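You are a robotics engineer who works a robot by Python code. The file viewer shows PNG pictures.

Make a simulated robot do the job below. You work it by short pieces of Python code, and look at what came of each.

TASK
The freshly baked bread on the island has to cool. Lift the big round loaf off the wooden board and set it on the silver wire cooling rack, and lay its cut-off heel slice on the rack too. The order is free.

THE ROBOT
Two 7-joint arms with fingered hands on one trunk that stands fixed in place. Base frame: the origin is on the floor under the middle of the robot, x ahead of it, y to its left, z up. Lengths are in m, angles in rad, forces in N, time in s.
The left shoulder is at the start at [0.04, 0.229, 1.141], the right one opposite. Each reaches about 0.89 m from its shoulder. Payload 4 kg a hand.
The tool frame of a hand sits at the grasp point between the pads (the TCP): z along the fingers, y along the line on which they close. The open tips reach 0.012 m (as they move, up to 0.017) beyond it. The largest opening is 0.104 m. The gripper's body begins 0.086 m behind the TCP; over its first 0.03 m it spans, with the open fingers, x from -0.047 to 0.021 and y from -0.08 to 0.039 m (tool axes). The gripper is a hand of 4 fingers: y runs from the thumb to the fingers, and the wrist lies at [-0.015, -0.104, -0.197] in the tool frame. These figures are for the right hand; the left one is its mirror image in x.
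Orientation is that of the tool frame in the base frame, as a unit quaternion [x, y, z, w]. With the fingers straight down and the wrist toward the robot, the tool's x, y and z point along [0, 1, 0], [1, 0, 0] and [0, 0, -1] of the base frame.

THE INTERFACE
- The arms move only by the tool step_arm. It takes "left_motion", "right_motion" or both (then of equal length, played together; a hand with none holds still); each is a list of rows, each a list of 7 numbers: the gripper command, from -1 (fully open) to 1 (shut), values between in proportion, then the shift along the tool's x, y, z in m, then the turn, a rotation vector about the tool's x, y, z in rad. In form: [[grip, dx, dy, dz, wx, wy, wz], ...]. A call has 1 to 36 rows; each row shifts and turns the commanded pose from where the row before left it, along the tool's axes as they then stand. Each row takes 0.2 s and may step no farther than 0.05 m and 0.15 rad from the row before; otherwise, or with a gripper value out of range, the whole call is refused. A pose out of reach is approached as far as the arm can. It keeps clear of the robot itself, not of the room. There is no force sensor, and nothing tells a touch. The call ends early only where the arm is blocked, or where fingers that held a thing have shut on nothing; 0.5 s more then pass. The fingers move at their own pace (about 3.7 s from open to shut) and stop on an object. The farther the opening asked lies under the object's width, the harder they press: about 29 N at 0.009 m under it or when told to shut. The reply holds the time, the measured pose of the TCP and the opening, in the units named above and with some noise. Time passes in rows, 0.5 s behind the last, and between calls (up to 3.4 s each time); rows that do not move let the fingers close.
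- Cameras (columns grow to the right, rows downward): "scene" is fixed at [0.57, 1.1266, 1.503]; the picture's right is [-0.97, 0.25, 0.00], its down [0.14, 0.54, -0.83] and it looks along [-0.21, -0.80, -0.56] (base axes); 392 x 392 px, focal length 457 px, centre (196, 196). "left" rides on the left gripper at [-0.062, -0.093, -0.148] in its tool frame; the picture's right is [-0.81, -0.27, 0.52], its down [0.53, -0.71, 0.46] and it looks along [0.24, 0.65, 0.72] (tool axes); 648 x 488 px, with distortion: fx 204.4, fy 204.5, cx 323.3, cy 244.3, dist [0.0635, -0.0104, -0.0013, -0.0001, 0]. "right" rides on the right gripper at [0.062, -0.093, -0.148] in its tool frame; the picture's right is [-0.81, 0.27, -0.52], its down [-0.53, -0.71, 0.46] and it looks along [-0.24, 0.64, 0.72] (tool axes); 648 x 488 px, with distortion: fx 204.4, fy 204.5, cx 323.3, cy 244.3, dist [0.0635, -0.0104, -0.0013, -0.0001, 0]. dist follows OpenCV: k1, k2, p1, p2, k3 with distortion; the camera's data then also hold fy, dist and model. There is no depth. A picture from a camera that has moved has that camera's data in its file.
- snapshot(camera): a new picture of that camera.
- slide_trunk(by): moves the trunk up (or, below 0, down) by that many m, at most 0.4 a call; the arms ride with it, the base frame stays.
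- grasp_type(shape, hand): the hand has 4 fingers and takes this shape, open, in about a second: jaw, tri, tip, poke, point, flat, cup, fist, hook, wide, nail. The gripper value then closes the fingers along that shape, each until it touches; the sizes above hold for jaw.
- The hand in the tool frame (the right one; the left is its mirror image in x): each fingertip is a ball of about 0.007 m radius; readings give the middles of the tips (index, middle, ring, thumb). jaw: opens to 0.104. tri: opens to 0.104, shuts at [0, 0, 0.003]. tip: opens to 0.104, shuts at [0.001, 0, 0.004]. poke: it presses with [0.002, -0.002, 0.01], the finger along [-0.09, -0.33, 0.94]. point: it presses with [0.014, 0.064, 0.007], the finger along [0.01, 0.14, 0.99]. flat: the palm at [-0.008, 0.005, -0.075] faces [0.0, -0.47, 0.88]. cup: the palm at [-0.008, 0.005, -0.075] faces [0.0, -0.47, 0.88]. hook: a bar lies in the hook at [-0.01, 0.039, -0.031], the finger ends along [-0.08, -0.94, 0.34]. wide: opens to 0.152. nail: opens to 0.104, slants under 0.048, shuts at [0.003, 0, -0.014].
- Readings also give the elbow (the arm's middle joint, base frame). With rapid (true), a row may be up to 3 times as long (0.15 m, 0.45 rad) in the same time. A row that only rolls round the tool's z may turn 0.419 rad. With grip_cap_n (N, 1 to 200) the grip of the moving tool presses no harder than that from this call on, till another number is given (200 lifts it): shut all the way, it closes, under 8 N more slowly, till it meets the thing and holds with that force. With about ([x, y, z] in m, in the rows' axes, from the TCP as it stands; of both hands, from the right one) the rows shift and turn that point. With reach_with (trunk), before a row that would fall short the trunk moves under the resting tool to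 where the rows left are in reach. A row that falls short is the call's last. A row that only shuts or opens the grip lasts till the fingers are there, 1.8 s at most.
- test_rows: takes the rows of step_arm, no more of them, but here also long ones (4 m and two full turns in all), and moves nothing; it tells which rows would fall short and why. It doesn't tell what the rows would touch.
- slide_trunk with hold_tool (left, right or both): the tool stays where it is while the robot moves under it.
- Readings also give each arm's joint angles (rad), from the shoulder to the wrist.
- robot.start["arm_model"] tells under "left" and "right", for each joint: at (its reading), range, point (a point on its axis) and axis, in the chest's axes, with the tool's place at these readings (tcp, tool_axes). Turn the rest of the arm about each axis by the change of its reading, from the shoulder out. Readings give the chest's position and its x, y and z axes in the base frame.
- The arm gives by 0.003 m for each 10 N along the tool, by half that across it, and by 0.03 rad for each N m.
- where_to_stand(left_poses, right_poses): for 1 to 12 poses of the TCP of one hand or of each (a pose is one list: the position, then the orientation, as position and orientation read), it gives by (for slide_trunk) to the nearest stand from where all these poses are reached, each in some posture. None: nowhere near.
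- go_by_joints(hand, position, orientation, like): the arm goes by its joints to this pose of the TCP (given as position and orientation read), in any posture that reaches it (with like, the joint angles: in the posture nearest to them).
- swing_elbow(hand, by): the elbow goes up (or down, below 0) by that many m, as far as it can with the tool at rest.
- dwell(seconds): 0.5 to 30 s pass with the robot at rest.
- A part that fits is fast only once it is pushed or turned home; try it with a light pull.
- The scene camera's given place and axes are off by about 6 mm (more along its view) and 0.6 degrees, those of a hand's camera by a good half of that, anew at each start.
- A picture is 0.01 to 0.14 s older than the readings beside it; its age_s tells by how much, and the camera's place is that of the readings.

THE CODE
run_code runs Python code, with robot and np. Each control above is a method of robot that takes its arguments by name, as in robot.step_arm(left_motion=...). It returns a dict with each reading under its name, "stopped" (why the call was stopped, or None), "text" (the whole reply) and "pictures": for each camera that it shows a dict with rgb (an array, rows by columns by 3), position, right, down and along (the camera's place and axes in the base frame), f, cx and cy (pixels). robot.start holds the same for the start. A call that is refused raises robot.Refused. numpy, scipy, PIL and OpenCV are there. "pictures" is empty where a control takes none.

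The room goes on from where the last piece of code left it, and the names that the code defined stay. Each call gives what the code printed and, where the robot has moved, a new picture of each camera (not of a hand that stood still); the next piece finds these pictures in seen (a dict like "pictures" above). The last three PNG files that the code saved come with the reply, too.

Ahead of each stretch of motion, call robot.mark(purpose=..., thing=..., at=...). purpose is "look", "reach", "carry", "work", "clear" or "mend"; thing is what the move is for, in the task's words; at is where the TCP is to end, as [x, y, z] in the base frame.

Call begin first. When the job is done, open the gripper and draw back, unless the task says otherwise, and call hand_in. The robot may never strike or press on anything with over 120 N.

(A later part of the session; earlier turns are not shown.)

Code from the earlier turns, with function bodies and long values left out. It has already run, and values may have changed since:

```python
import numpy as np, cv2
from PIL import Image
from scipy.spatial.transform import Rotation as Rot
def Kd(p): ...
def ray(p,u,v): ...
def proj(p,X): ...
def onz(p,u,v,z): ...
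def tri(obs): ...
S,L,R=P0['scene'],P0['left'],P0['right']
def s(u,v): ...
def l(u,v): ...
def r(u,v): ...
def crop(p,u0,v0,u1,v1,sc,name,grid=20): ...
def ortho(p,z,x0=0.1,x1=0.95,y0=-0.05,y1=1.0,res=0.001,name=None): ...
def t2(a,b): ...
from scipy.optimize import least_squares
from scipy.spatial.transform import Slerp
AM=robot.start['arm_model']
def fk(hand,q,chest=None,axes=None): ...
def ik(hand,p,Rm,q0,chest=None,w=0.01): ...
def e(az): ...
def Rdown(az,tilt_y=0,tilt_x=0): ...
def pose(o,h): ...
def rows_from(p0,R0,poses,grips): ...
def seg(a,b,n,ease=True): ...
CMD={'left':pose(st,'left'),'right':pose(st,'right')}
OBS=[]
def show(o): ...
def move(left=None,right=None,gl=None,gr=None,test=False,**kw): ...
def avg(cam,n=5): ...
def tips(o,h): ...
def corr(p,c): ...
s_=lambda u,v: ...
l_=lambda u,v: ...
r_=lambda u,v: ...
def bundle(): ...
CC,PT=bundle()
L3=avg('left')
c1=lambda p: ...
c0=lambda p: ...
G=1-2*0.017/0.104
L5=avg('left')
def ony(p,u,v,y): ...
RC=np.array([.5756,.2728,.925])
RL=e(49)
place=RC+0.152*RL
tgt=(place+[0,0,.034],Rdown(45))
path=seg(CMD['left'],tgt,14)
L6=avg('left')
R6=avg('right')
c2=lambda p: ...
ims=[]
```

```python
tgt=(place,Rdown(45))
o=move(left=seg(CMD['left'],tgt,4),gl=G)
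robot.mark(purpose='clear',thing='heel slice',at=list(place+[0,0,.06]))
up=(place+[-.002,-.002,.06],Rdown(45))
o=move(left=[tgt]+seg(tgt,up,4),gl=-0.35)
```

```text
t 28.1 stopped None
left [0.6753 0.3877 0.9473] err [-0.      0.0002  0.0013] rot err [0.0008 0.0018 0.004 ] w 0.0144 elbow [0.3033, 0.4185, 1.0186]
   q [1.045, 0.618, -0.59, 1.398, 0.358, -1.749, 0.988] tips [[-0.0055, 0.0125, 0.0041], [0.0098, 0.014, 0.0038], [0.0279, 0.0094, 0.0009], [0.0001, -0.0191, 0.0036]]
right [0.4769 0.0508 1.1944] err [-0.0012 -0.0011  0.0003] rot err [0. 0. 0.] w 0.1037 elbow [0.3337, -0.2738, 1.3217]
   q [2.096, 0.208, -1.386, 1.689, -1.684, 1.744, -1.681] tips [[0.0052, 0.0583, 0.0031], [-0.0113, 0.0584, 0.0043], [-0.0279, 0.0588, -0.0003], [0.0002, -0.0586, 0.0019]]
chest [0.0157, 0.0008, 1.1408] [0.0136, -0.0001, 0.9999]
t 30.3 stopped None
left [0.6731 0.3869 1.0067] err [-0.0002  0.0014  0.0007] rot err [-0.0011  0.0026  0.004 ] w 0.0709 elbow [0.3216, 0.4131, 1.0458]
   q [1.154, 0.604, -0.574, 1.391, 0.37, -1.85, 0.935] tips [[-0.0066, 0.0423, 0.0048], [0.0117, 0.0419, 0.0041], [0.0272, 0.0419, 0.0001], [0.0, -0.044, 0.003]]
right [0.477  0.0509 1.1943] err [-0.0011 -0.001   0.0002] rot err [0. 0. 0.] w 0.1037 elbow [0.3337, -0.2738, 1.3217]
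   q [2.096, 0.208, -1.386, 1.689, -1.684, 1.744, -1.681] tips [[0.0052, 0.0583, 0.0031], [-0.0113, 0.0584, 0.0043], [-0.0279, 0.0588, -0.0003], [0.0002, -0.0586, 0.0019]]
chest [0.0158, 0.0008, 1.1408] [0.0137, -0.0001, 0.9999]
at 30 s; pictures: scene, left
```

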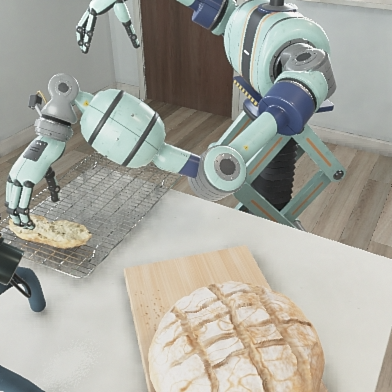

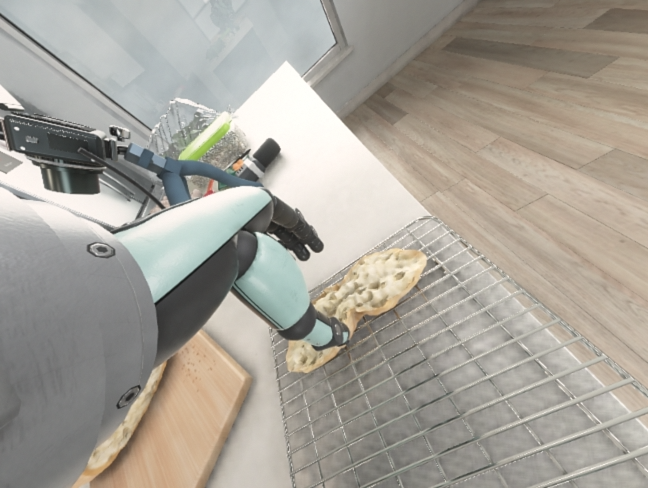

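```python
L7=avg('left');S7=avg('scene');R7=avg('right')
def loaf_pts(x,n=120,m=41):
    cx,cy,a,b,ze,ht,hb,pt,pb=x
    th=np.linspace(0,2*np.pi,n,endpoint=False);ph=np.linspace(-np.pi/2,np.pi/2,m)
    P=[]
    for f in ph:
        p=pt if f>0 else pb
        rr=abs(np.cos(f))**(2/p);z=ze+np.sign(f)*(ht if f>0 else hb)*abs(np.sin(f))**(2/p)
        P.append(np.stack([cx+a*rr*np.cos(th),cy+b*rr*np.sin(th),np.full(n,max(z,.927))],1))
    P=np.concatenate(P)
    yc=0.653+(P[:,0]-.3576)*0.125
    return P[P[:,1]>=yc]
silS=np.array([(148,356),(150,345),(156,330),(163,316),(171,307),(149,370),(152,383),(155,391),(272,290),(281,293),(290,299),(298,307),(308,321),(317,333),(322,345),(324,360),(323,372),(321,385),(228,280.5),(240,281.5),(252,283),(263,285),(200,288),(185,296)])+.5
silL=np.array([(245,328.5),(235,332),(225,340),(215,347),(208,356),(200,370),(193,382),(188,398),(182,412),(179,430),(178,445),(180,458),(183,472),(186,486),(290,412),(286,425),(282,440),(276,460),(267,474),(256,486)])+.5
silL3=np.array([(383,455),(389,470),(393,486)])+.5
views=[(c0(S),silS),(c1(L),silL),(c1(L3),silL3)]
def f(x):
    P=loaf_pts(x,240,61);r=[]
    for p,sil in views:
        uv=proj(p,P);uv=uv[~np.isnan(uv[:,0])];h=cv2.convexHull(uv.astype(np.float32))
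        r+= [cv2.pointPolygonTest(h,(float(u),float(v)),True)*(0.6/p['f'] if p['f']>300 else 0.45/p['f'])/0.002 for u,v in sil]
    return np.r_[r,(x-x0)/sg]
x0=np.array([.414,.75,.118,.118,.968,.062,.045,2.2,2.4]);sg=np.array([.02,.02,.02,.01,.008,.02,.005,.3,.4])
oo=least_squares(f,x0,diff_step=2e-3,x_scale=sg);XL=oo.x;print(XL,np.sqrt(np.mean(oo.fun**2)))
def overlay(p,P,sc=2,col=(255,0,0),img=None):
    a=cv2.resize(p['rgb'],None,fx=sc,fy=sc,interpolation=cv2.INTER_CUBIC) if img is None else img
    uv=proj(p,P);uv=uv[~np.isnan(uv[:,0])];h=cv2.convexHull((uv*sc).astype(np.int32));cv2.polylines(a,[h],True,col,1);return a
P=loaf_pts(XL)
Image.fromarray(overlay(c0(S7),P,3)).save('a.png');Image.fromarray(overlay(c1(L),P)).save('b.png')
ortho(c1(L7),.95,0.5,0.85,0.2,0.55,0.0005,'c.png');
print('cam on tripod',tri([(c1(L7),103,192),(c0(S7),23,252)]),tri([(c1(L6),69,181),(c1(L7),103,192)]))
```

```text
[0.4106 0.7556 0.1205 0.1181 0.9603 0.0676 0.0432 2.5066 2.3033] 1.1030331703361325
cam on tripod (array([0.6722, 0.6499, 1.1248]), [0.0082, 0.0082]) (array([0.6778, 0.6417, 1.1274]), [0.0016, 0.0016])
at 30 s; pictures: a.png, b.png, c.png
```

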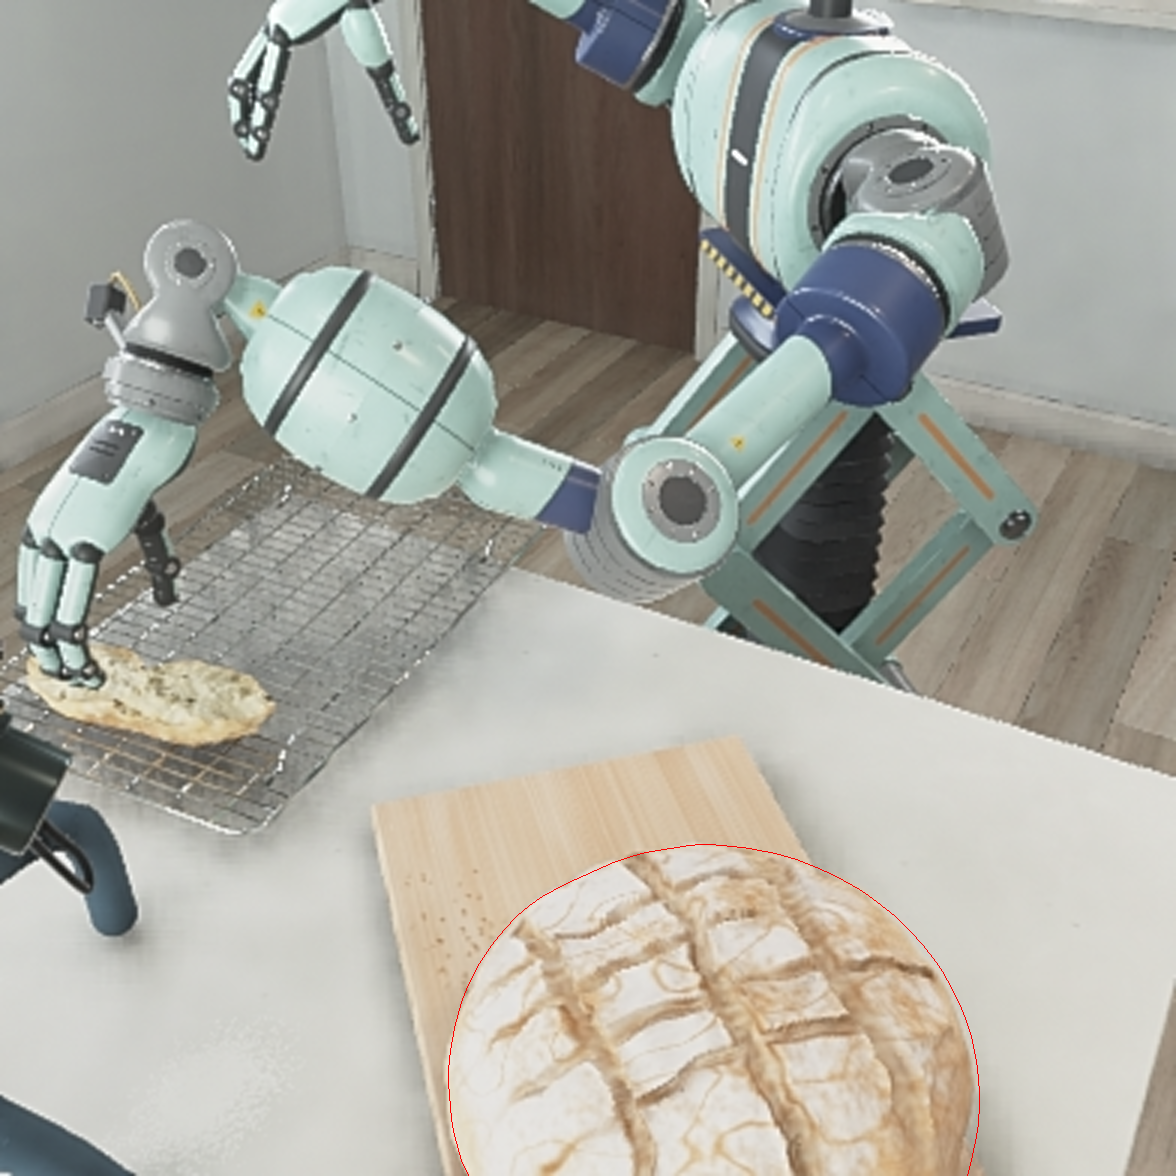

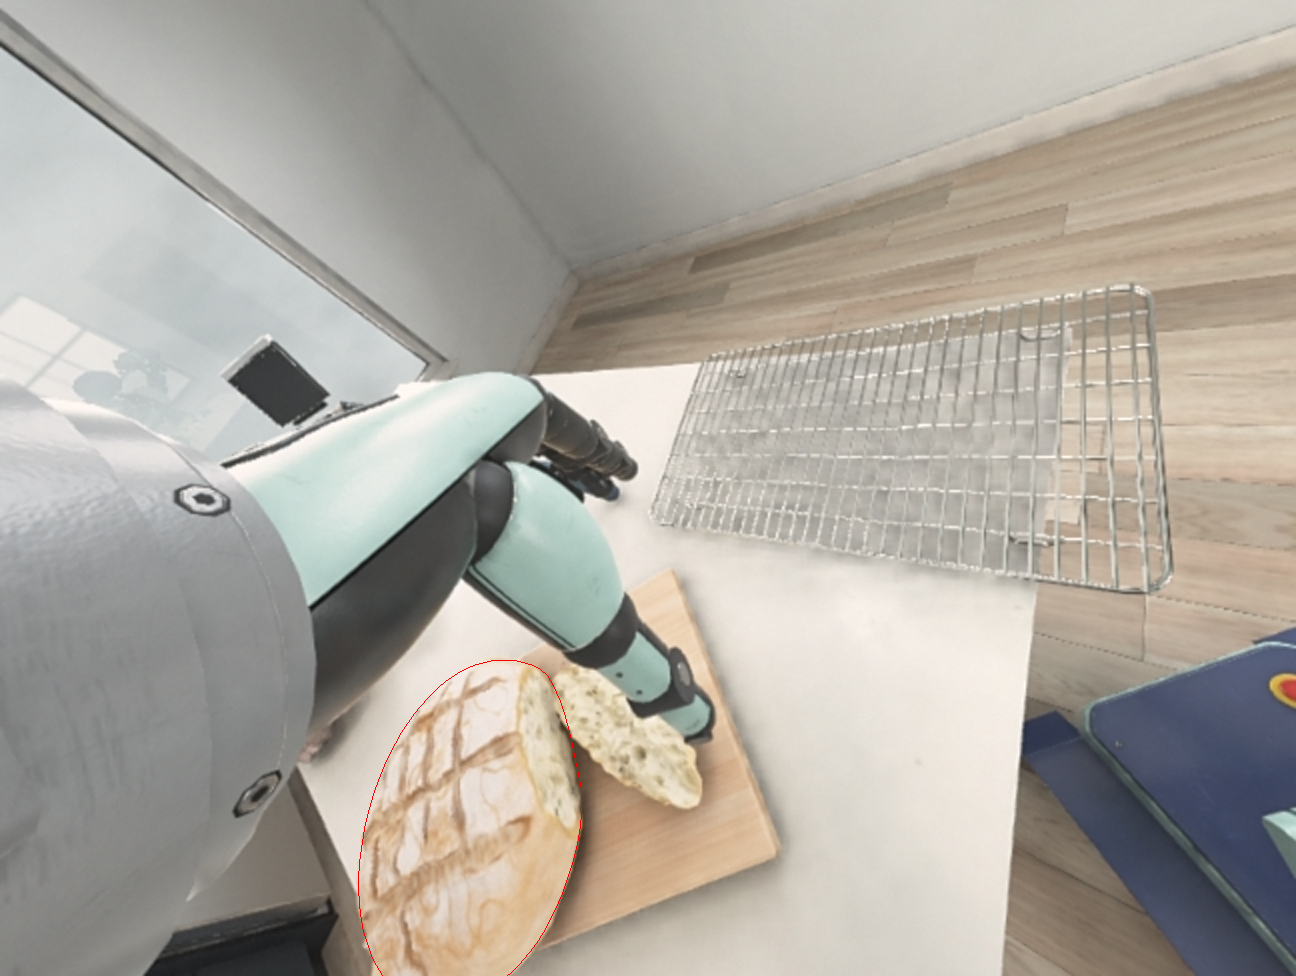

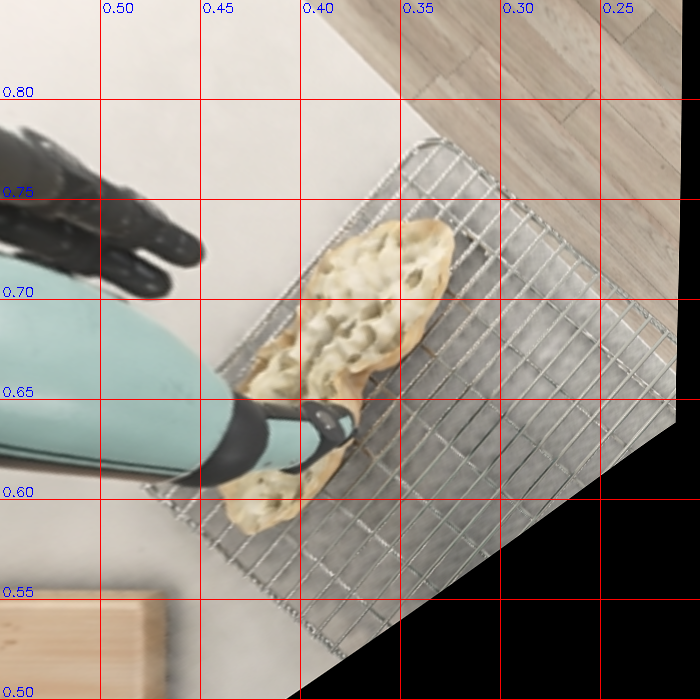

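```python
robot.mark(purpose='reach',thing='loaf',at=[.42,.83,.98])
o=robot.grasp_type(shape='cup',hand='left');OBS.append(o);show(o);o8=o
S8=avg('scene');L8=avg('left');R8=avg('right')
crop(S8,0,90,110,260,7,'a.png',10);crop(L8,0,60,420,380,3,'b.png');crop(R8,20,0,260,200,5,'c.png')
CH=np.array([.031,0,1.141]);CA=Rot.from_rotvec([0,.027,0]).as_matrix().T
_fk=fk
def fk(hand,q,chest=None,axes=None): return _fk(hand,q,CH if chest is None else chest,CA)
for h in ('left','right'): print(fk(h,o[h+'_joint angles'])[0],o[h+'_position'],fk(h,o[h+'_joint angles'])[2][3],o[h+'_elbow'])
best=[]
for q3 in np.linspace(-2.5,2.5,51):
    for q4 in np.linspace(.05,2.4,48):
        q=[1.3,-.39,q3,q4,0,0,0];best.append((fk('right',q)[2][5][1],q3,q4,*fk('right',q)[2][5]))
print(np.array(sorted(best)[-3:]))
```

```text
t 31.2 stopped None
left [0.6734 0.3868 1.0064] err [0.0001 0.0013 0.0004] rot err [-0.0011  0.0026  0.004 ] w 0.0582 elbow [0.3216, 0.4131, 1.0458]
   q [1.154, 0.604, -0.576, 1.391, 0.37, -1.85, 0.937] tips [[-0.0192, 0.0959, -0.0258], [0.0101, 0.1093, -0.0213], [0.0369, 0.0969, -0.0235], [-0.0559, 0.0365, -0.0324]]
right [0.4771 0.051  1.1943] err [-0.001  -0.0009  0.0002] rot err [0. 0. 0.] w 0.1037 elbow [0.3337, -0.2738, 1.3217]
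   q [2.096, 0.208, -1.386, 1.689, -1.684, 1.744, -1.681] tips [[0.0052, 0.0583, 0.0031], [-0.0113, 0.0584, 0.0043], [-0.0279, 0.0588, -0.0003], [0.0002, -0.0586, 0.0019]]
chest [0.0159, 0.0009, 1.1408] [0.0137, 0.0, 0.9999]
[0.6733 0.3867 1.0079] [0.6734, 0.3868, 1.0064] [0.3325 0.4109 1.042 ] [0.3216, 0.4131, 1.0458]
[0.4783 0.0497 1.1955] [0.4771, 0.051, 1.1943] [ 0.3523 -0.2708  1.3139] [0.3337, -0.2738, 1.3217]
[[ 0.2462 -1.5     1.3     0.3502  0.2462  1.0791]
 [ 0.2468 -1.6     1.25    0.3561  0.2468  1.0436]
 [ 0.2469 -1.6     1.3     0.3408  0.2469  1.0479]]
at 31 s; pictures: scene, left, a.png, b.png, c.png
```

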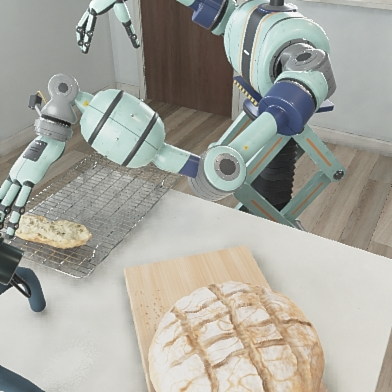

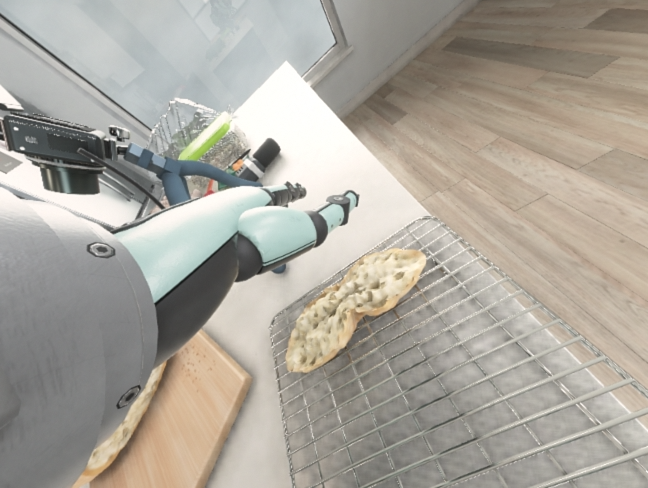

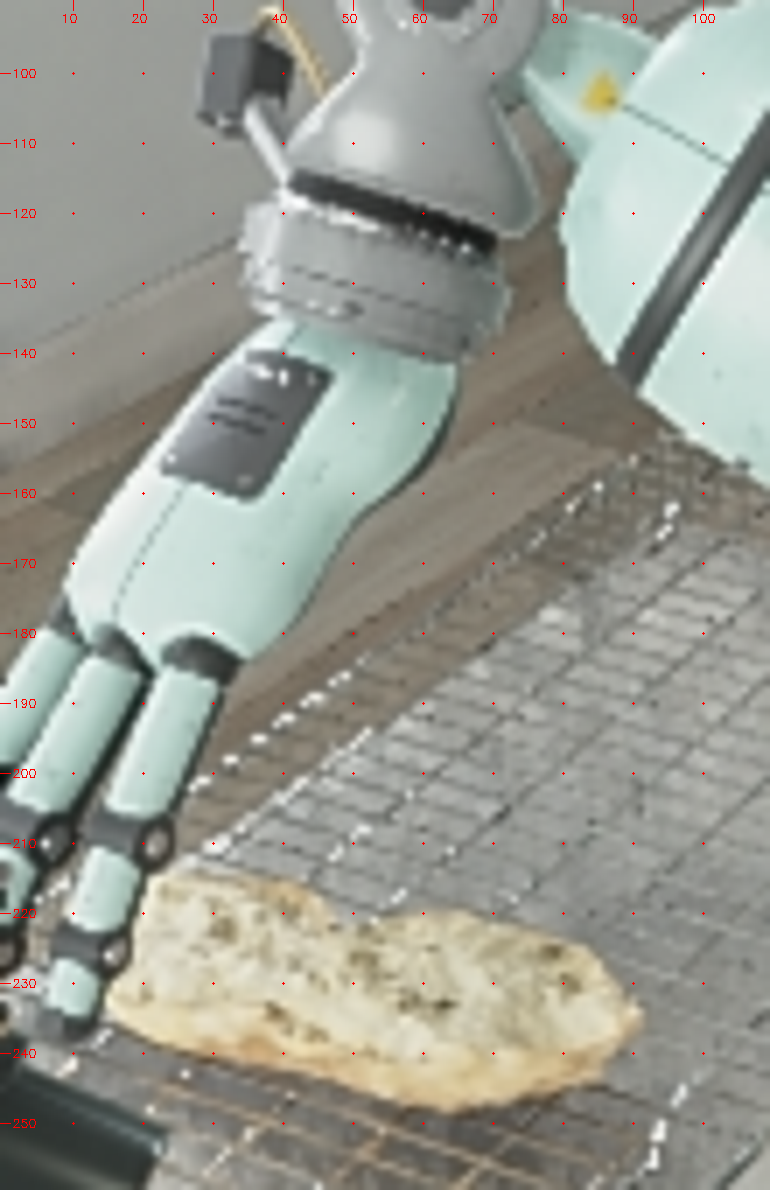

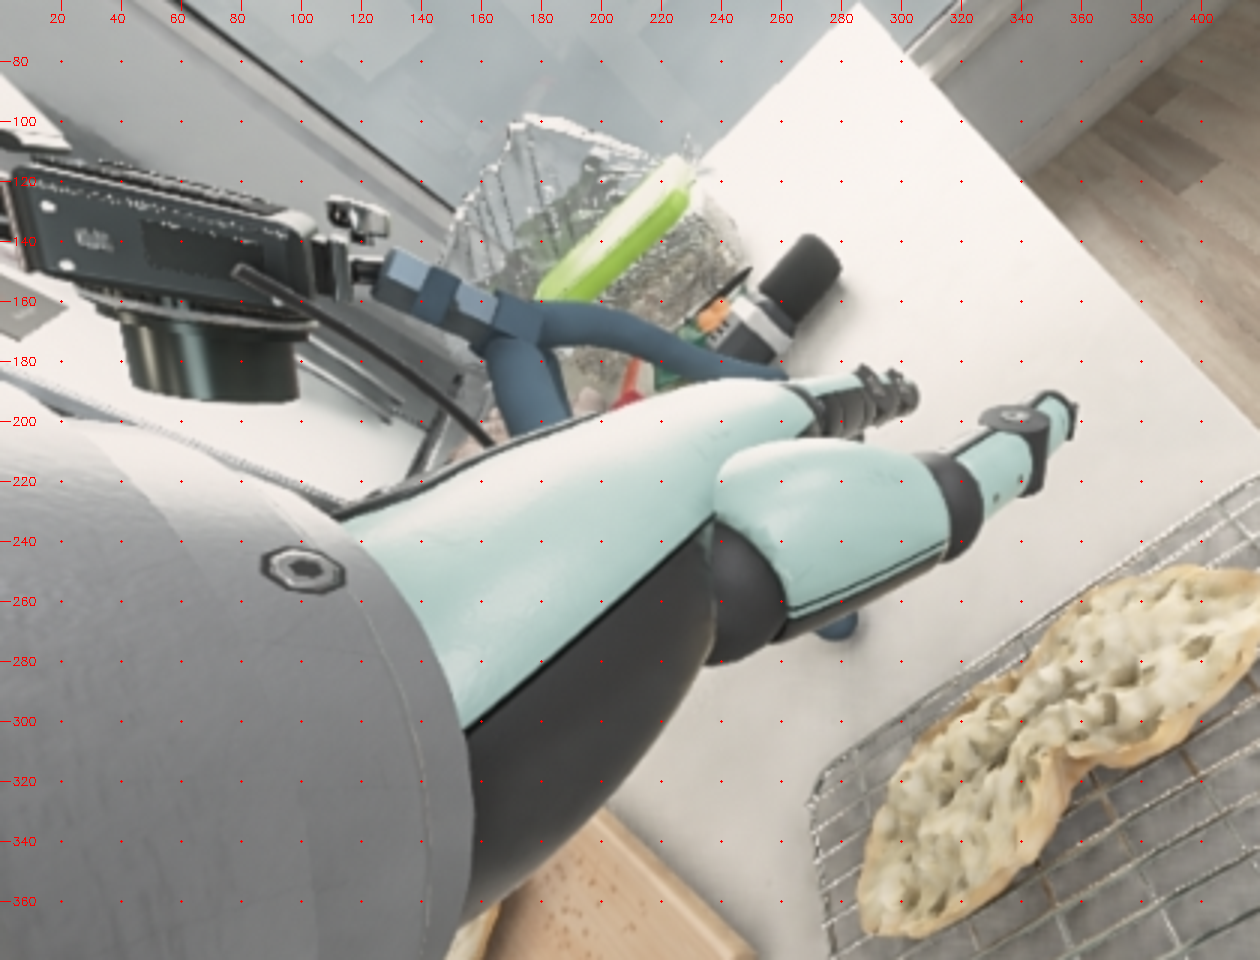

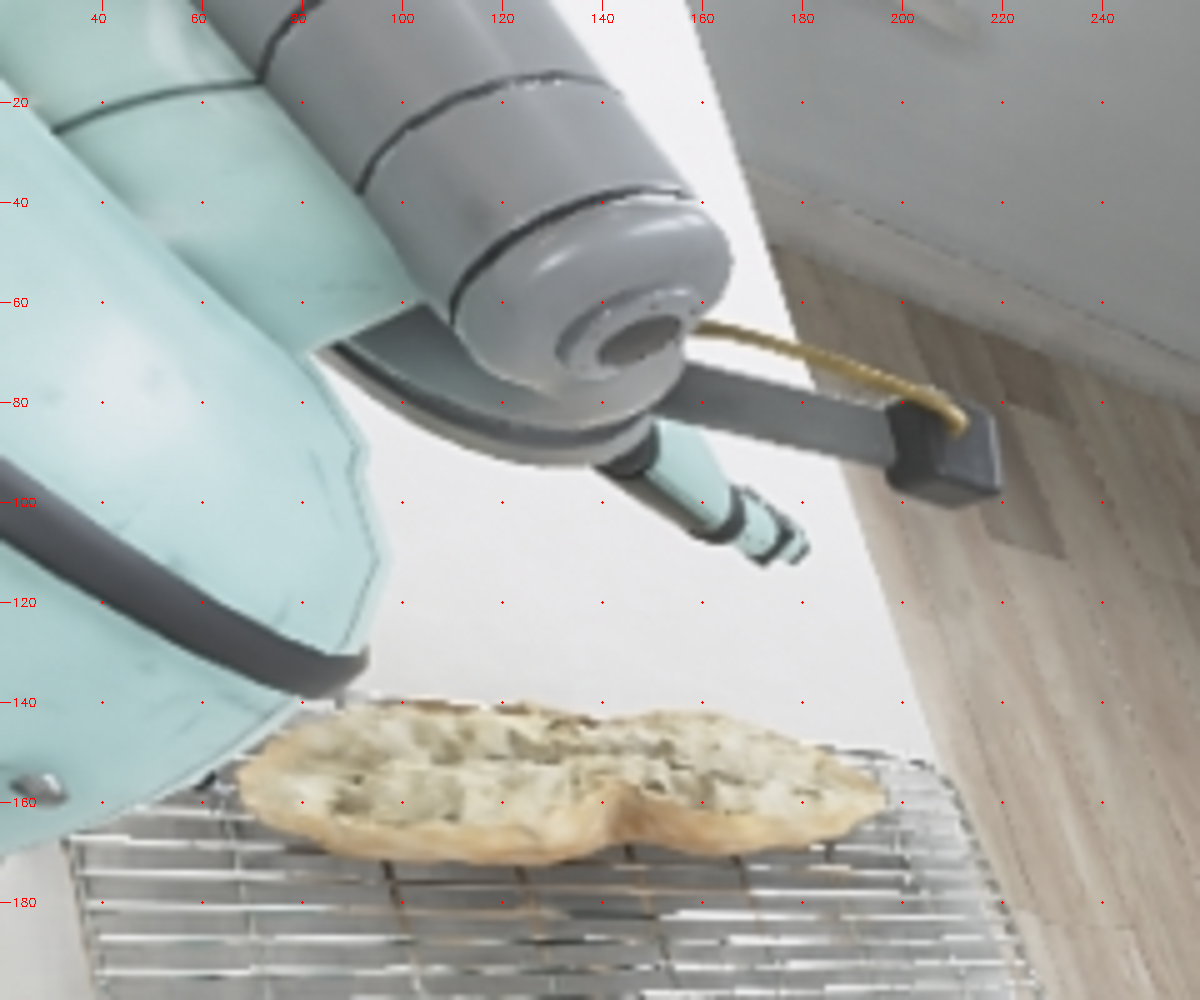

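```python
cs,sn=np.array([.88,.47])/np.hypot(.88,.47)
def Rpalm(naz,theta,p,hand):
    # n: palm normal with azimuth naz, tilted up by theta; fingers: horizontal tangent turned down-slope by p within the palm plane
    th=np.radians(theta);n=e(naz)*np.cos(th)+np.array([0,0,np.sin(th)])
    t0=e(naz+90) if hand=='left' else e(naz-90)
    d=e(naz)*np.sin(th)-np.array([0,0,np.cos(th)])
    t=t0*np.cos(np.radians(p))+d*np.sin(np.radians(p))
    y=cs*t-sn*n;z=sn*t+cs*n
    return np.stack([np.cross(y,z),y,z],1)
WR={'right':np.array([-.015,-.104,-.197]),'left':np.array([.015,-.104,-.197])}
MT=np.array([-.0101,.1093,-.0213])
qr=np.array(o8['right_joint angles'])
def trial(naz,theta,p,tip):
    M=Rpalm(naz,theta,p,'right');P=np.array(tip)-M@MT
    q=qr.copy()
    for PP in seg(CMD['right'],(P,M),10): q,er=ik('right',*PP,q)
    print('\n',naz,theta,p,tip,'wrist',P+M@WR['right'],'q',q,round(er,4),'elbow',fk('right',q)[2][3])
    print(robot.test_rows(right_motion=rows_from(*CMD['right'],[(P,M)],-1))['text'].split('right fingertips')[0])
for y in (.45,.47,.49): trial(85,52,90,[.40,y,.925])
for y in (.45,.47,.49): trial(110,45,55,[.45,y,.925])
for y in (.47,.49): trial(135,25,20,[.52,y,.945])
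```

```text
85 52 90 [0.4, 0.45, 0.925] wrist [0.3736 0.2043 1.0489] q [ 0.972  -0.3067 -1.2443  1.3969 -2.2685  0.5605 -0.0084] 0.0002 elbow [ 0.3229 -0.0975  0.9652]
right hand would fall short: row 1 (row 1: the arm would meet the other arm; short by 0.037 m and 0.227 rad; the last pose is in reach with the trunk moved by 0.1 m; with reach_with the robot looks for a place from which the rows are in reach)


 85 52 90 [0.4, 0.47, 0.925] wrist [0.3736 0.2243 1.0489] q [ 0.9916 -0.3637 -1.2553  1.3091 -2.2475  0.5296 -0.029 ] 0.0002 elbow [ 0.3195 -0.0794  0.9747]
right hand would fall short: row 1 (row 1: the arm would meet the other arm; short by 0.054 m and 0.314 rad; the last pose is in reach with the trunk moved by 0.05 m; with reach_with the robot looks for a place from which the rows are in reach)


 85 52 90 [0.4, 0.49, 0.925] wrist [0.3736 0.2443 1.0489] q [ 1.177  -0.3814 -1.4385  1.2247 -2.2063  0.3615  0.1829] 0.0027 elbow [ 0.3406 -0.0727  1.0224]
right hand would fall short: row 1 (row 1: the arm would meet the other arm; short by 0.103 m and 0.559 rad; the last pose is in reach with the trunk moved by 0.05 m; with reach_with the robot looks for a place from which the rows are in reach)


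 110 45 55 [0.45, 0.45, 0.925] wrist [0.3664 0.2137 1.0414] q [ 0.9414 -0.3353 -1.245   1.373  -2.5281  0.5707 -0.2244] 0.0002 elbow [ 0.3143 -0.0884  0.9594]
right hand would fall short: row 1 (row 1: the arm would meet the other arm; short by 0.047 m and 0.227 rad; the last pose is in reach with the trunk moved by 0.1 m; with reach_with the robot looks for a place from which the rows are in reach)


 110 45 55 [0.45, 0.47, 0.925] wrist [0.3664 0.2337 1.0414] q [ 0.9992 -0.3814 -1.2932  1.2834 -2.5237  0.5136 -0.1673] 0.0004 elbow [ 0.3178 -0.0736  0.9773]
right hand would fall short: row 1 (row 1: the arm would meet the other arm; short by 0.064 m and 0.314 rad; the last pose is in reach with the trunk moved by 0.1 m; with reach_with the robot looks for a place from which the rows are in reach)


 110 45 55 [0.45, 0.49, 0.925] wrist [0.3664 0.2537 1.0414] q [ 1.2103 -0.3814 -1.5032  1.2307 -2.5948  0.3764  0.2145] 0.0099 elbow [ 0.3436 -0.0726  1.0302]
right hand would fall short: row 1 (row 1: the arm would meet the other arm; short by 0.081 m and 0.367 rad; the last pose is in reach with the trunk moved by -0.2 m; with reach_with the robot looks for a place from which the rows are in reach)


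 135 25 20 [0.52, 0.47, 0.945] wrist [0.4    0.2276 1.0018] q [ 0.9726 -0.3718 -1.2929  1.1461 -2.4648  0.2748 -0.8727] 0.0002 elbow [ 0.3146 -0.0765  0.9696]
right hand would fall short: row 1 (row 1: the arm would meet the other arm; short by 0.072 m and 0.297 rad; the last pose is in reach with the trunk moved by 0.05 m; with reach_with the robot looks for a place from which the rows are in reach)


 135 25 20 [0.52, 0.49, 0.945] wrist [0.4    0.2476 1.0018] q [ 1.107  -0.3814 -1.4504  1.0987 -2.6939  0.1936 -0.4331] 0.0103 elbow [ 0.3314 -0.0727  1.0025]
right hand would fall short: row 1 (row 1: the arm would meet the other arm; short by 0.095 m and 0.384 rad; the last pose is in reach with the trunk moved by -0.25 m; with reach_with the robot looks for a place from which the rows are in reach)
at 31 s; pictures: scene
```

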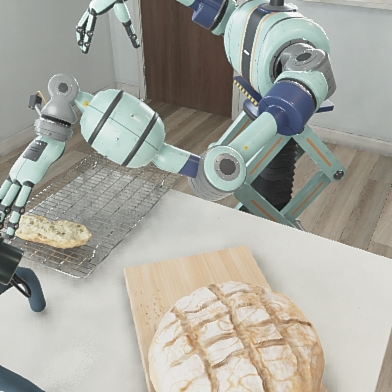

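```python
PALM={'left':np.array([.008,.005,-.075]),'right':np.array([-.008,.005,-.075])}
C0=np.array([.411,.756,0])
def lpose(c,al,rad,z,th=28,p=22):
    M=Rpalm(al+180,th,p,'left');P=np.array([c[0],c[1],z])+rad*e(al)
    return P-M@PALM['left'],M
def rpose(tip,naz,th=53,p=83):
    M=Rpalm(naz,th,p,'right');return np.array(tip)-M@MT,M
def bez(a,ctrl,b,n,rot=(0,1)):
    ts=np.arange(1,n+1)/n;ts=0.5*ts+0.5*(3*ts**2-2*ts**3)
    sl=Slerp([0,1],Rot.from_matrix([a[1],b[1]]));out=[]
    for t in ts:
        P=[np.array(x,float) for x in [a[0]]+list(ctrl)+[b[0]]]
        while len(P)>1: P=[P[i]*(1-t)+P[i+1]*t for i in range(len(P)-1)]
        out.append((P[0],sl(np.clip((t-rot[0])/(rot[1]-rot[0]),0,1)).as_matrix()))
    return out
def sim(hand,path,q,every=3,chest=None):
    q=np.array(q)
    for i,PP in enumerate(path):
        q,er=ik(hand,*PP,q,chest);pts=fk(hand,q,chest)[2]
        bul=pts[5]+(pts[4]-pts[5])*0.115/0.214
        if i%every==every-1 or i==len(path)-1: print(i,np.round(q,2),round(er,4),'el',np.round(pts[3],3),'bulge',np.round(bul,3),'wr',np.round(pts[5],3),'tip',np.round(PP[0]+PP[1]@(MT*[-1 if hand=='left' else 1,1,1]),3))
    return q
A=lpose(C0,125,.145,1.085)
pathA=bez(CMD['left'],[[.47,.37,1.12],[.40,.62,1.15]],A,20,(0.05,1))
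q=sim('left',pathA,o8['left_joint angles'])
B=lpose(C0,125,.125,.972);C1=np.array([.405,.546,0]);C=lpose(C1,125,.12,.972);C2=RC-0.045*RL;D=lpose(C2,125,.12,1.02)
for a,b in ((A,B),(B,C),(C,D)): print();q=sim('left',seg(a,b,9),q)
print(np.abs(np.array(rows_from(*CMD['left'],pathA,0))[:,1:]).max(0))
# cut face lower edge, board thickness
def onplane(p,u,v,P0_,n): o_,r_=ray(p,u,v);return o_+r_*((P0_-o_)@n)/(r_@n)
for uv in [(285,377),(305,392),(325,405),(345,416)]: print(onplane(c1(L5),*uv,np.array([.4237,.660,1]),e(-82.5)))
for uv in [(278,355),(284,372),(288,390),(289.5,403)]: print(onplane(c1(L),*uv,np.array([.4237,.660,1]),e(-82.5)))
crop(L7,170,310,290,488,6,'a.png',10);
```

```text
2 [ 1.06  0.72 -0.45  1.69  0.49 -1.99  1.05] 0.0001 el [0.301 0.447 1.031] bulge [0.447 0.386 1.157] wr [0.518 0.34  1.235] tip [0.679 0.478 1.058]
5 [ 0.84  0.92 -0.11  1.96  0.76 -1.98  1.28] 0.0002 el [0.232 0.5   1.019] bulge [0.355 0.449 1.171] wr [0.414 0.407 1.261] tip [0.596 0.519 1.085]
8 [ 0.53  0.87  0.52  2.04  0.89 -1.96  1.27] 0.0001 el [0.183 0.502 0.971] bulge [0.271 0.516 1.153] wr [0.313 0.51  1.26 ] tip [0.52  0.596 1.098]
11 [ 0.49  0.79  0.95  1.85  0.96 -1.92  1.16] 0.0001 el [0.174 0.491 0.949] bulge [0.217 0.587 1.122] wr [0.235 0.628 1.229] tip [0.467 0.696 1.094]
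14 [ 0.55  0.83  1.17  1.49  0.99 -1.81  1.07] 0.0001 el [0.173 0.503 0.966] bulge [0.187 0.659 1.094] wr [0.189 0.737 1.179] tip [0.438 0.799 1.076]
17 [ 0.63  0.95  1.27  1.06  1.   -1.65  0.99] 0.0002 el [0.164 0.527 1.003] bulge [0.172 0.716 1.074] wr [0.17  0.818 1.129] tip [0.429 0.883 1.055]
19 [ 0.68  1.06  1.29  0.78  1.02 -1.55  0.92] 0.0002 el [0.152 0.543 1.033] bulge [0.166 0.742 1.068] wr [0.166 0.851 1.104] tip [0.428 0.92  1.044]

2 [ 0.63  1.    1.35  0.79  1.02 -1.54  0.87] 0.0 el [0.154 0.535 1.015] bulge [0.169 0.736 1.04 ] wr [0.17  0.847 1.07 ] tip [0.431 0.915 1.01 ]
5 [ 0.58  0.94  1.41  0.78  1.02 -1.52  0.8 ] 0.0 el [0.155 0.525 0.993] bulge [0.172 0.727 1.003] wr [0.174 0.84  1.024] tip [0.436 0.909 0.964]
8 [ 0.55  0.91  1.44  0.75  1.03 -1.5   0.73] 0.0 el [0.154 0.519 0.982] bulge [0.174 0.721 0.977] wr [0.178 0.835 0.991] tip [0.439 0.904 0.931]

2 [ 0.51  0.66  1.46  1.22  1.02 -1.61  0.92] 0.0002 el [0.18  0.463 0.919] bulge [0.183 0.663 0.955] wr [0.177 0.772 0.991] tip [0.438 0.841 0.931]
5 [ 0.49  0.4   1.46  1.64  1.02 -1.69  1.07] 0.0001 el [0.199 0.392 0.872] bulge [0.189 0.583 0.939] wr [0.176 0.685 0.991] tip [0.437 0.753 0.931]
8 [ 0.48  0.24  1.46  1.89  1.02 -1.73  1.14] 0.0 el [0.207 0.339 0.851] bulge [0.191 0.524 0.931] wr [0.175 0.621 0.991] tip [0.436 0.69  0.931]

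2 [ 0.53 -0.    1.33  2.15  0.91 -1.69  1.21] 0.0001 el [0.231 0.258 0.844] bulge [0.227 0.437 0.939] wr [0.216 0.53  1.005] tip [0.478 0.599 0.945]
5 [ 0.56 -0.36  1.09  2.38  0.63 -1.55  1.21] 0.0001 el [0.24  0.134 0.864] bulge [0.27 0.31 0.96] wr [0.274 0.405 1.025] tip [0.535 0.474 0.964]
8 [ 0.31 -0.38  0.58  2.42  0.38 -1.24  1.49] 0.0002 el [0.174 0.116 0.836] bulge [0.273 0.243 0.959] wr [0.316 0.314 1.039] tip [0.577 0.383 0.979]
[0.0232 0.025  0.0309 0.0163 0.122  0.0391]
[0.4468 0.663  0.9443]
[0.4174 0.6592 0.9477]
[0.3959 0.6563 0.9464]
[0.379  0.6541 0.9415]
[0.4526 0.6638 0.9485]
[0.4209 0.6596 0.9418]
[0.3906 0.6556 0.9419]
[0.3712 0.6531 0.9456]
at 31 s; pictures: a.png
```

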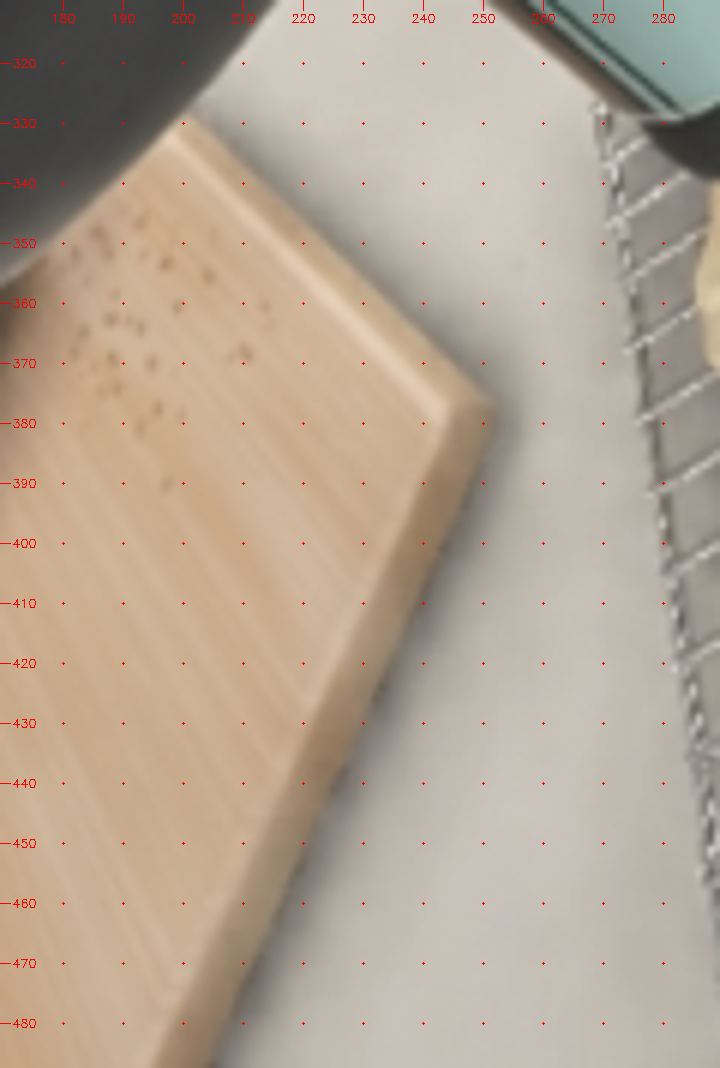

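```python
def ik_el(hand,p,Rm,q0,ez,chest=None):
    rg=np.array(AM[hand]['range']);q0=np.clip(q0,rg[:,0]+.03,rg[:,1]-.03)
    def f(q):
        a,b,pts=fk(hand,q,chest)
        return np.r_[a-p,0.3*Rot.from_matrix(b@Rm.T).as_rotvec(),0.1*(pts[3][2]-ez),0.0005*(q-q0)]
    o=least_squares(f,q0,bounds=(rg[:,0]+.02,rg[:,1]-.02));return o.x,np.linalg.norm(o.fun[:6])
qa=np.array([ 0.68,1.06,1.29,0.78,1.02,-1.55,0.92])
for ez in (1.08,1.12,1.15,1.18):
    qa,er=ik_el('left',*A,qa,ez);print('\n== ez',ez,qa,er);q=qa
    for a,b in ((A,B),(B,C),(C,D)): q=sim('left',seg(a,b,9),q,9)
print(onz(c1(L7),245,378,.927),[onplane(c1(L7),u,v,np.array([.4,.5,0]),np.array([0,1,0])) for u,v in [(221,430),(228,431),(203,470),(212,471)]])
```

```text
== ez 1.08 [ 1.1715  1.0145  1.5258  0.7789  0.3512 -1.7252  0.7077] 3.3961886973079348e-06
8 [ 0.94  0.92  1.78  0.75  0.37 -1.67  0.53] 0.0 el [0.2   0.521 1.025] bulge [0.196 0.722 0.998] wr [0.178 0.835 0.991] tip [0.439 0.904 0.931]
8 [ 0.8   0.23  1.64  1.89  0.74 -1.99  0.92] 0.0001 el [0.287 0.337 0.908] bulge [0.222 0.523 0.954] wr [0.175 0.621 0.991] tip [0.436 0.69  0.931]
8 [ 0.31 -0.38  0.58  2.42  0.38 -1.24  1.49] 0.0002 el [0.174 0.116 0.836] bulge [0.273 0.243 0.959] wr [0.316 0.314 1.039] tip [0.577 0.383 0.979]

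== ez 1.12 [ 1.4673  1.0191  1.6751  0.7789 -0.0729 -1.7486  0.5379] 9.862448938010442e-07
8 [ 1.19  0.97  1.99  0.75 -0.05 -1.7   0.36] 0.0 el [0.21  0.528 1.063] bulge [0.2   0.725 1.016] wr [0.178 0.835 0.991] tip [0.439 0.904 0.931]
8 [ 1.93  0.61  2.13  1.89 -0.74 -1.99 -0.38] 0.0001 el [0.314 0.446 1.216] bulge [0.233 0.566 1.074] wr [0.175 0.621 0.991] tip [0.436 0.69  0.931]
8 [ 2.1  -0.38  2.55  2.41 -0.05 -1.67 -0.28] 0.003 el [0.351 0.117 1.281] bulge [0.34  0.246 1.126] wr [0.316 0.318 1.039] tip [0.577 0.383 0.979]

== ez 1.15 [ 1.6859  1.0372  1.7816  0.7789 -0.3826 -1.7205  0.4153] 1.1122936100817779e-06
8 [ 1.37  1.02  2.15  0.75 -0.37 -1.67  0.24] 0.0001 el [0.206 0.536 1.092] bulge [0.199 0.729 1.03 ] wr [0.178 0.835 0.991] tip [0.439 0.904 0.931]
8 [ 1.93  0.61  2.13  1.89 -0.74 -1.99 -0.38] 0.0001 el [0.314 0.446 1.216] bulge [0.233 0.566 1.074] wr [0.175 0.621 0.991] tip [0.436 0.69  0.931]
8 [ 2.1  -0.38  2.55  2.41 -0.05 -1.67 -0.28] 0.003 el [0.351 0.117 1.281] bulge [0.34  0.246 1.126] wr [0.316 0.318 1.039] tip [0.577 0.383 0.979]

== ez 1.18 [ 1.9334  1.0707  1.8922  0.7788 -0.7177 -1.6484  0.2971] 2.440933567495972e-06
8 [ 1.59  1.1   2.31  0.75 -0.73 -1.6   0.12] 0.0001 el [0.191 0.547 1.121] bulge [0.191 0.734 1.044] wr [0.178 0.835 0.991] tip [0.439 0.904 0.931]
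8 [ 1.93  0.61  2.13  1.89 -0.74 -1.99 -0.38] 0.0001 el [0.314 0.446 1.216] bulge [0.233 0.566 1.074] wr [0.175 0.621 0.991] tip [0.436 0.69  0.931]
8 [ 2.1  -0.38  2.55  2.41 -0.05 -1.67 -0.28] 0.003 el [0.351 0.117 1.281] bulge [0.34  0.246 1.126] wr [0.316 0.318 1.039] tip [0.577 0.383 0.979]
[0.5375 0.5033 0.927 ] [array([0.4841, 0.5   , 0.9302]), array([0.481 , 0.5   , 0.9186]), array([0.4467, 0.5   , 0.9294]), array([0.4419, 0.5   , 0.9154])]
at 31 s; pictures: none, as the robot has not moved
```

```python
TIPL=np.array([.010,.058,.006])  # guessed middle tip when curled
def Rrake(az,pitch,roll=0):
    # pitch: how far the palm's long axis points below the horizontal; roll>0 leans the wrist toward the robot
    return Rot.from_rotvec(-np.radians(roll)*e(az)).as_matrix()@Rpalm(az+180,pitch-90,90,'left')
def rake(c,az,r,z,pitch,roll=0,tip=None):
    M=Rrake(az,pitch,roll);return np.array([c[0],c[1],z])+r*e(az)-M@(TIPL if tip is None else tip),M
A=rake(C0,93,.095,1.06,36,10)
B=rake(C0,97,.104,.937,47,10);C=rake(C1,97,.10,.937,47,0);D=rake(C2,110,.10,.98,47,0)
for X in (A,B,C,D): w=X[0]+X[1]@WR['left'];print(X[0],w,np.linalg.norm(w-[.055,.229,1.141]))
pathA=bez(CMD['left'],[[.52,.38,1.07],[.42,.58,1.10]],A,18,(0.0,1))
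q=sim('left',pathA,o8['left_joint angles'],2)
for a,b in ((A,B),(B,C),(C,D)): print();q=sim('left',seg(a,b,9),q)
print(np.abs(np.array(rows_from(*CMD['left'],pathA,0))[:,1:]).max(0))
move(left=pathA+[B,C,D],gl=-.25,test=True);
```

```text
[0.4164 0.7947 1.0754] [0.3693 0.7162 1.2791] 0.5959894699710276
[0.4103 0.8074 0.9628] [0.362  0.7666 1.1769] 0.6200755879778155
[0.4092 0.5939 0.9615] [0.3985 0.5578 1.1815] 0.47721089153109464
[0.5394 0.2865 1.0045] [0.5371 0.2488 1.2245] 0.489699362846782
1 [ 1.11  0.65 -0.54  1.54  0.38 -1.96  1.01] 0.0001 el [0.32  0.425 1.035] bulge [0.479 0.367 1.146] wr [0.559 0.322 1.217] tip [0.706 0.476 1.04 ]
3 [ 1.21  0.87 -0.75  1.69  0.66 -1.99  1.27] 0.0005 el [0.287 0.478 1.075] bulge [0.442 0.393 1.174] wr [0.519 0.332 1.234] tip [0.655 0.495 1.056]
5 [ 1.32  1.06 -0.89  1.81  0.86 -1.99  1.45] 0.0002 el [0.243 0.518 1.11 ] bulge [0.399 0.425 1.2  ] wr [0.477 0.359 1.252] tip [0.599 0.53  1.071]
7 [ 1.33  1.23 -0.88  1.88  0.96 -1.98  1.51] 0.0001 el [0.193 0.546 1.126] bulge [0.355 0.465 1.216] wr [0.438 0.404 1.267] tip [0.544 0.582 1.084]
9 [ 1.31  1.4  -0.85  1.86  1.02 -1.93  1.5 ] 0.0001 el [0.141 0.564 1.138] bulge [0.314 0.511 1.228] wr [0.407 0.464 1.279] tip [0.494 0.649 1.092]
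11 [ 1.3   1.52 -0.84  1.74  1.04 -1.84  1.43] 0.0001 el [0.101 0.572 1.149] bulge [0.283 0.559 1.236] wr [0.385 0.535 1.285] tip [0.454 0.723 1.094]
13 [ 1.3   1.56 -0.85  1.55  1.03 -1.76  1.34] 0.0001 el [0.087 0.573 1.153] bulge [0.268 0.605 1.237] wr [0.373 0.606 1.286] tip [0.426 0.796 1.092]
15 [ 1.31  1.53 -0.83  1.32  0.97 -1.7   1.23] 0.0001 el [0.098 0.572 1.151] bulge [0.268 0.644 1.233] wr [0.369 0.669 1.283] tip [0.409 0.859 1.086]
17 [ 1.37  1.45 -0.82  1.1   0.87 -1.66  1.12] 0.0002 el [0.121 0.568 1.148] bulge [0.275 0.672 1.228] wr [0.369 0.716 1.279] tip [0.4   0.905 1.08 ]

2 [ 1.3   1.47 -0.84  1.06  0.97 -1.59  1.15] 0.0001 el [0.116 0.569 1.144] bulge [0.271 0.682 1.209] wr [0.367 0.731 1.25 ] tip [0.397 0.909 1.04 ]
5 [ 1.21  1.48 -0.88  0.99  1.1  -1.5   1.15] 0.0 el [0.114 0.57  1.139] bulge [0.268 0.694 1.181] wr [0.364 0.751 1.208] tip [0.393 0.913 0.986]
8 [ 1.15  1.47 -0.91  0.91  1.18 -1.43  1.13] 0.0 el [0.118 0.569 1.133] bulge [0.267 0.703 1.159] wr [0.362 0.766 1.177] tip [0.39  0.916 0.946]

2 [ 1.09  1.57 -0.96  1.24  1.25 -1.5   1.37] 0.0002 el [0.086 0.573 1.144] bulge [0.265 0.667 1.166] wr [0.373 0.704 1.179] tip [0.388 0.853 0.946]
5 [ 1.08  1.61 -0.97  1.55  1.27 -1.64  1.63] 0.0001 el [0.076 0.574 1.15 ] bulge [0.273 0.614 1.17 ] wr [0.388 0.619 1.181] tip [0.387 0.766 0.946]
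8 [ 1.09  1.58 -0.96  1.72  1.28 -1.76  1.79] 0.0 el [0.084 0.573 1.146] bulge [0.285 0.574 1.169] wr [0.399 0.557 1.182] tip [0.386 0.702 0.946]

2 [ 1.16  1.37 -0.93  1.82  1.26 -1.98  2.08] 0.0001 el [0.147 0.562 1.12 ] bulge [0.337 0.511 1.167] wr [0.44  0.466 1.195] tip [0.417 0.609 0.959]
5 [ 1.68  1.09 -1.48  1.79  1.46 -1.99  2.51] 0.0002 el [0.241 0.52  1.161] bulge [0.41  0.414 1.194] wr [0.496 0.34  1.212] tip [0.46  0.481 0.976]
8 [ 1.74  0.83 -1.55  1.67  1.57 -1.99  2.73] 0.0001 el [0.307 0.462 1.182] bulge [0.461 0.334 1.211] wr [0.537 0.249 1.225] tip [0.492 0.387 0.989]
[0.0304 0.0338 0.0099 0.0039 0.0153 0.057 ]
every row is in reach
left fingertips at the last pose, as now bent (base frame): [[0.523, 0.387, 0.997], [0.492, 0.387, 0.991], [0.471, 0.367, 0.995], [0.576, 0.349, 1.025]]
at 31 s; pictures: scene
```

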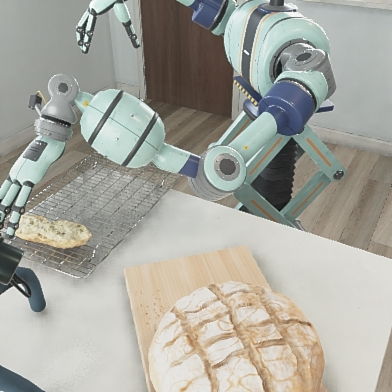

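```python
pathA=bez(CMD['left'],[[.53,.39,1.06],[.42,.58,1.10]],A,18,(0.12,1))
q=sim('left',pathA,o8['left_joint angles'],3)
robot.mark(purpose='reach',thing='loaf',at=list(B[0]))
GL=-0.25
o=move(left=pathA,gl=GL,grip_cap_n=30)
```

```text
2 [ 1.08  0.7  -0.51  1.62  0.43 -1.97  0.96] 0.0001 el [0.308 0.44  1.034] bulge [0.462 0.378 1.149] wr [0.539 0.332 1.222] tip [0.693 0.479 1.046]
5 [ 1.21  1.03 -0.74  1.81  0.78 -1.99  1.31] 0.0002 el [0.246 0.513 1.09 ] bulge [0.401 0.428 1.189] wr [0.478 0.365 1.247] tip [0.611 0.53  1.068]
8 [ 1.18  1.29 -0.69  1.87  0.94 -1.97  1.42] 0.0001 el [0.17  0.554 1.118] bulge [0.336 0.49  1.214] wr [0.423 0.437 1.269] tip [0.528 0.616 1.086]
11 [ 1.13  1.51 -0.67  1.74  1.03 -1.83  1.39] 0.0001 el [0.101 0.572 1.145] bulge [0.284 0.561 1.233] wr [0.385 0.537 1.282] tip [0.46  0.725 1.093]
14 [ 1.13  1.55 -0.67  1.44  1.   -1.73  1.27] 0.0001 el [0.09  0.573 1.151] bulge [0.266 0.626 1.235] wr [0.369 0.64  1.284] tip [0.418 0.83  1.089]
17 [ 1.23  1.43 -0.64  1.1   0.83 -1.68  1.1 ] 0.0002 el [0.125 0.568 1.142] bulge [0.277 0.672 1.226] wr [0.369 0.716 1.279] tip [0.4   0.905 1.08 ]
t 35.3 stopped None
left [0.4148 0.7938 1.0745] err [-0.0016 -0.0009 -0.0009] rot err [-0.006  -0.0004  0.0055] w 0.0451 elbow [0.1141, 0.565, 1.139]
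   q [1.18, 1.422, -0.562, 1.093, 0.805, -1.7, 1.093] tips [[-0.0185, 0.0848, -0.0127], [0.0095, 0.0978, -0.0111], [0.0364, 0.0868, -0.0127], [-0.0523, 0.0403, -0.0357]]
right [0.4771 0.0511 1.1942] err [-0.001  -0.0008  0.0001] rot err [0. 0. 0.] w 0.1037 elbow [0.3366, -0.2725, 1.3183]
   q [2.094, 0.208, -1.388, 1.691, -1.686, 1.742, -1.681] tips [[0.0052, 0.0583, 0.0031], [-0.0113, 0.0584, 0.0043], [-0.0279, 0.0588, -0.0003], [0.0002, -0.0586, 0.0019]]
chest [0.0144, 0.0009, 1.1405] [0.0135, 0.0001, 0.9999]
at 36 s; pictures: scene, left
```

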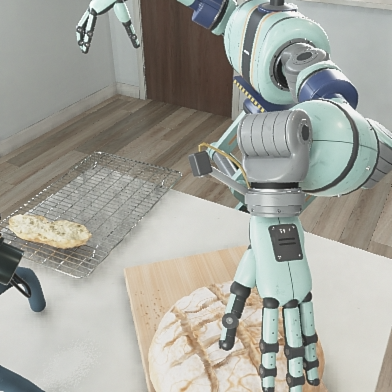

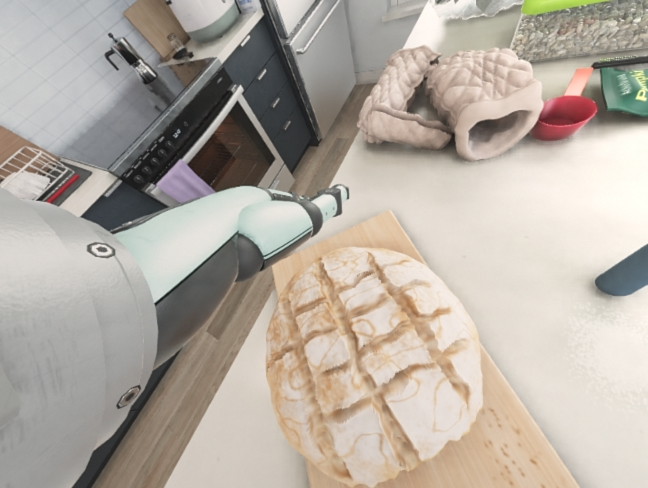

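```python
o9=OBS[-1];L9=avg('left');S9=avg('scene')
crop(L9,250,195,500,488,4,'a.png',20)
Image.fromarray(overlay(c1(L9),loaf_pts(XL))).save('b.png')
crop(S9,200,200,340,392,6,'c.png',10)
print(L9['position'],onz(c1(L9),391,210,.927),onz(c1(L9),272,266,.927))
print(proj(c0(S9),tips(o9,'left')))
```

```text
[0.4528 0.7245 1.243 ] [0.5378 0.9283 0.927 ] [0.2982 0.9266 0.927 ]
[[267.1634 388.6022]
 [295.8944 396.2712]
 [313.5426 380.649 ]
 [227.601  342.7002]]
at 42 s; pictures: a.png, b.png, c.png
```

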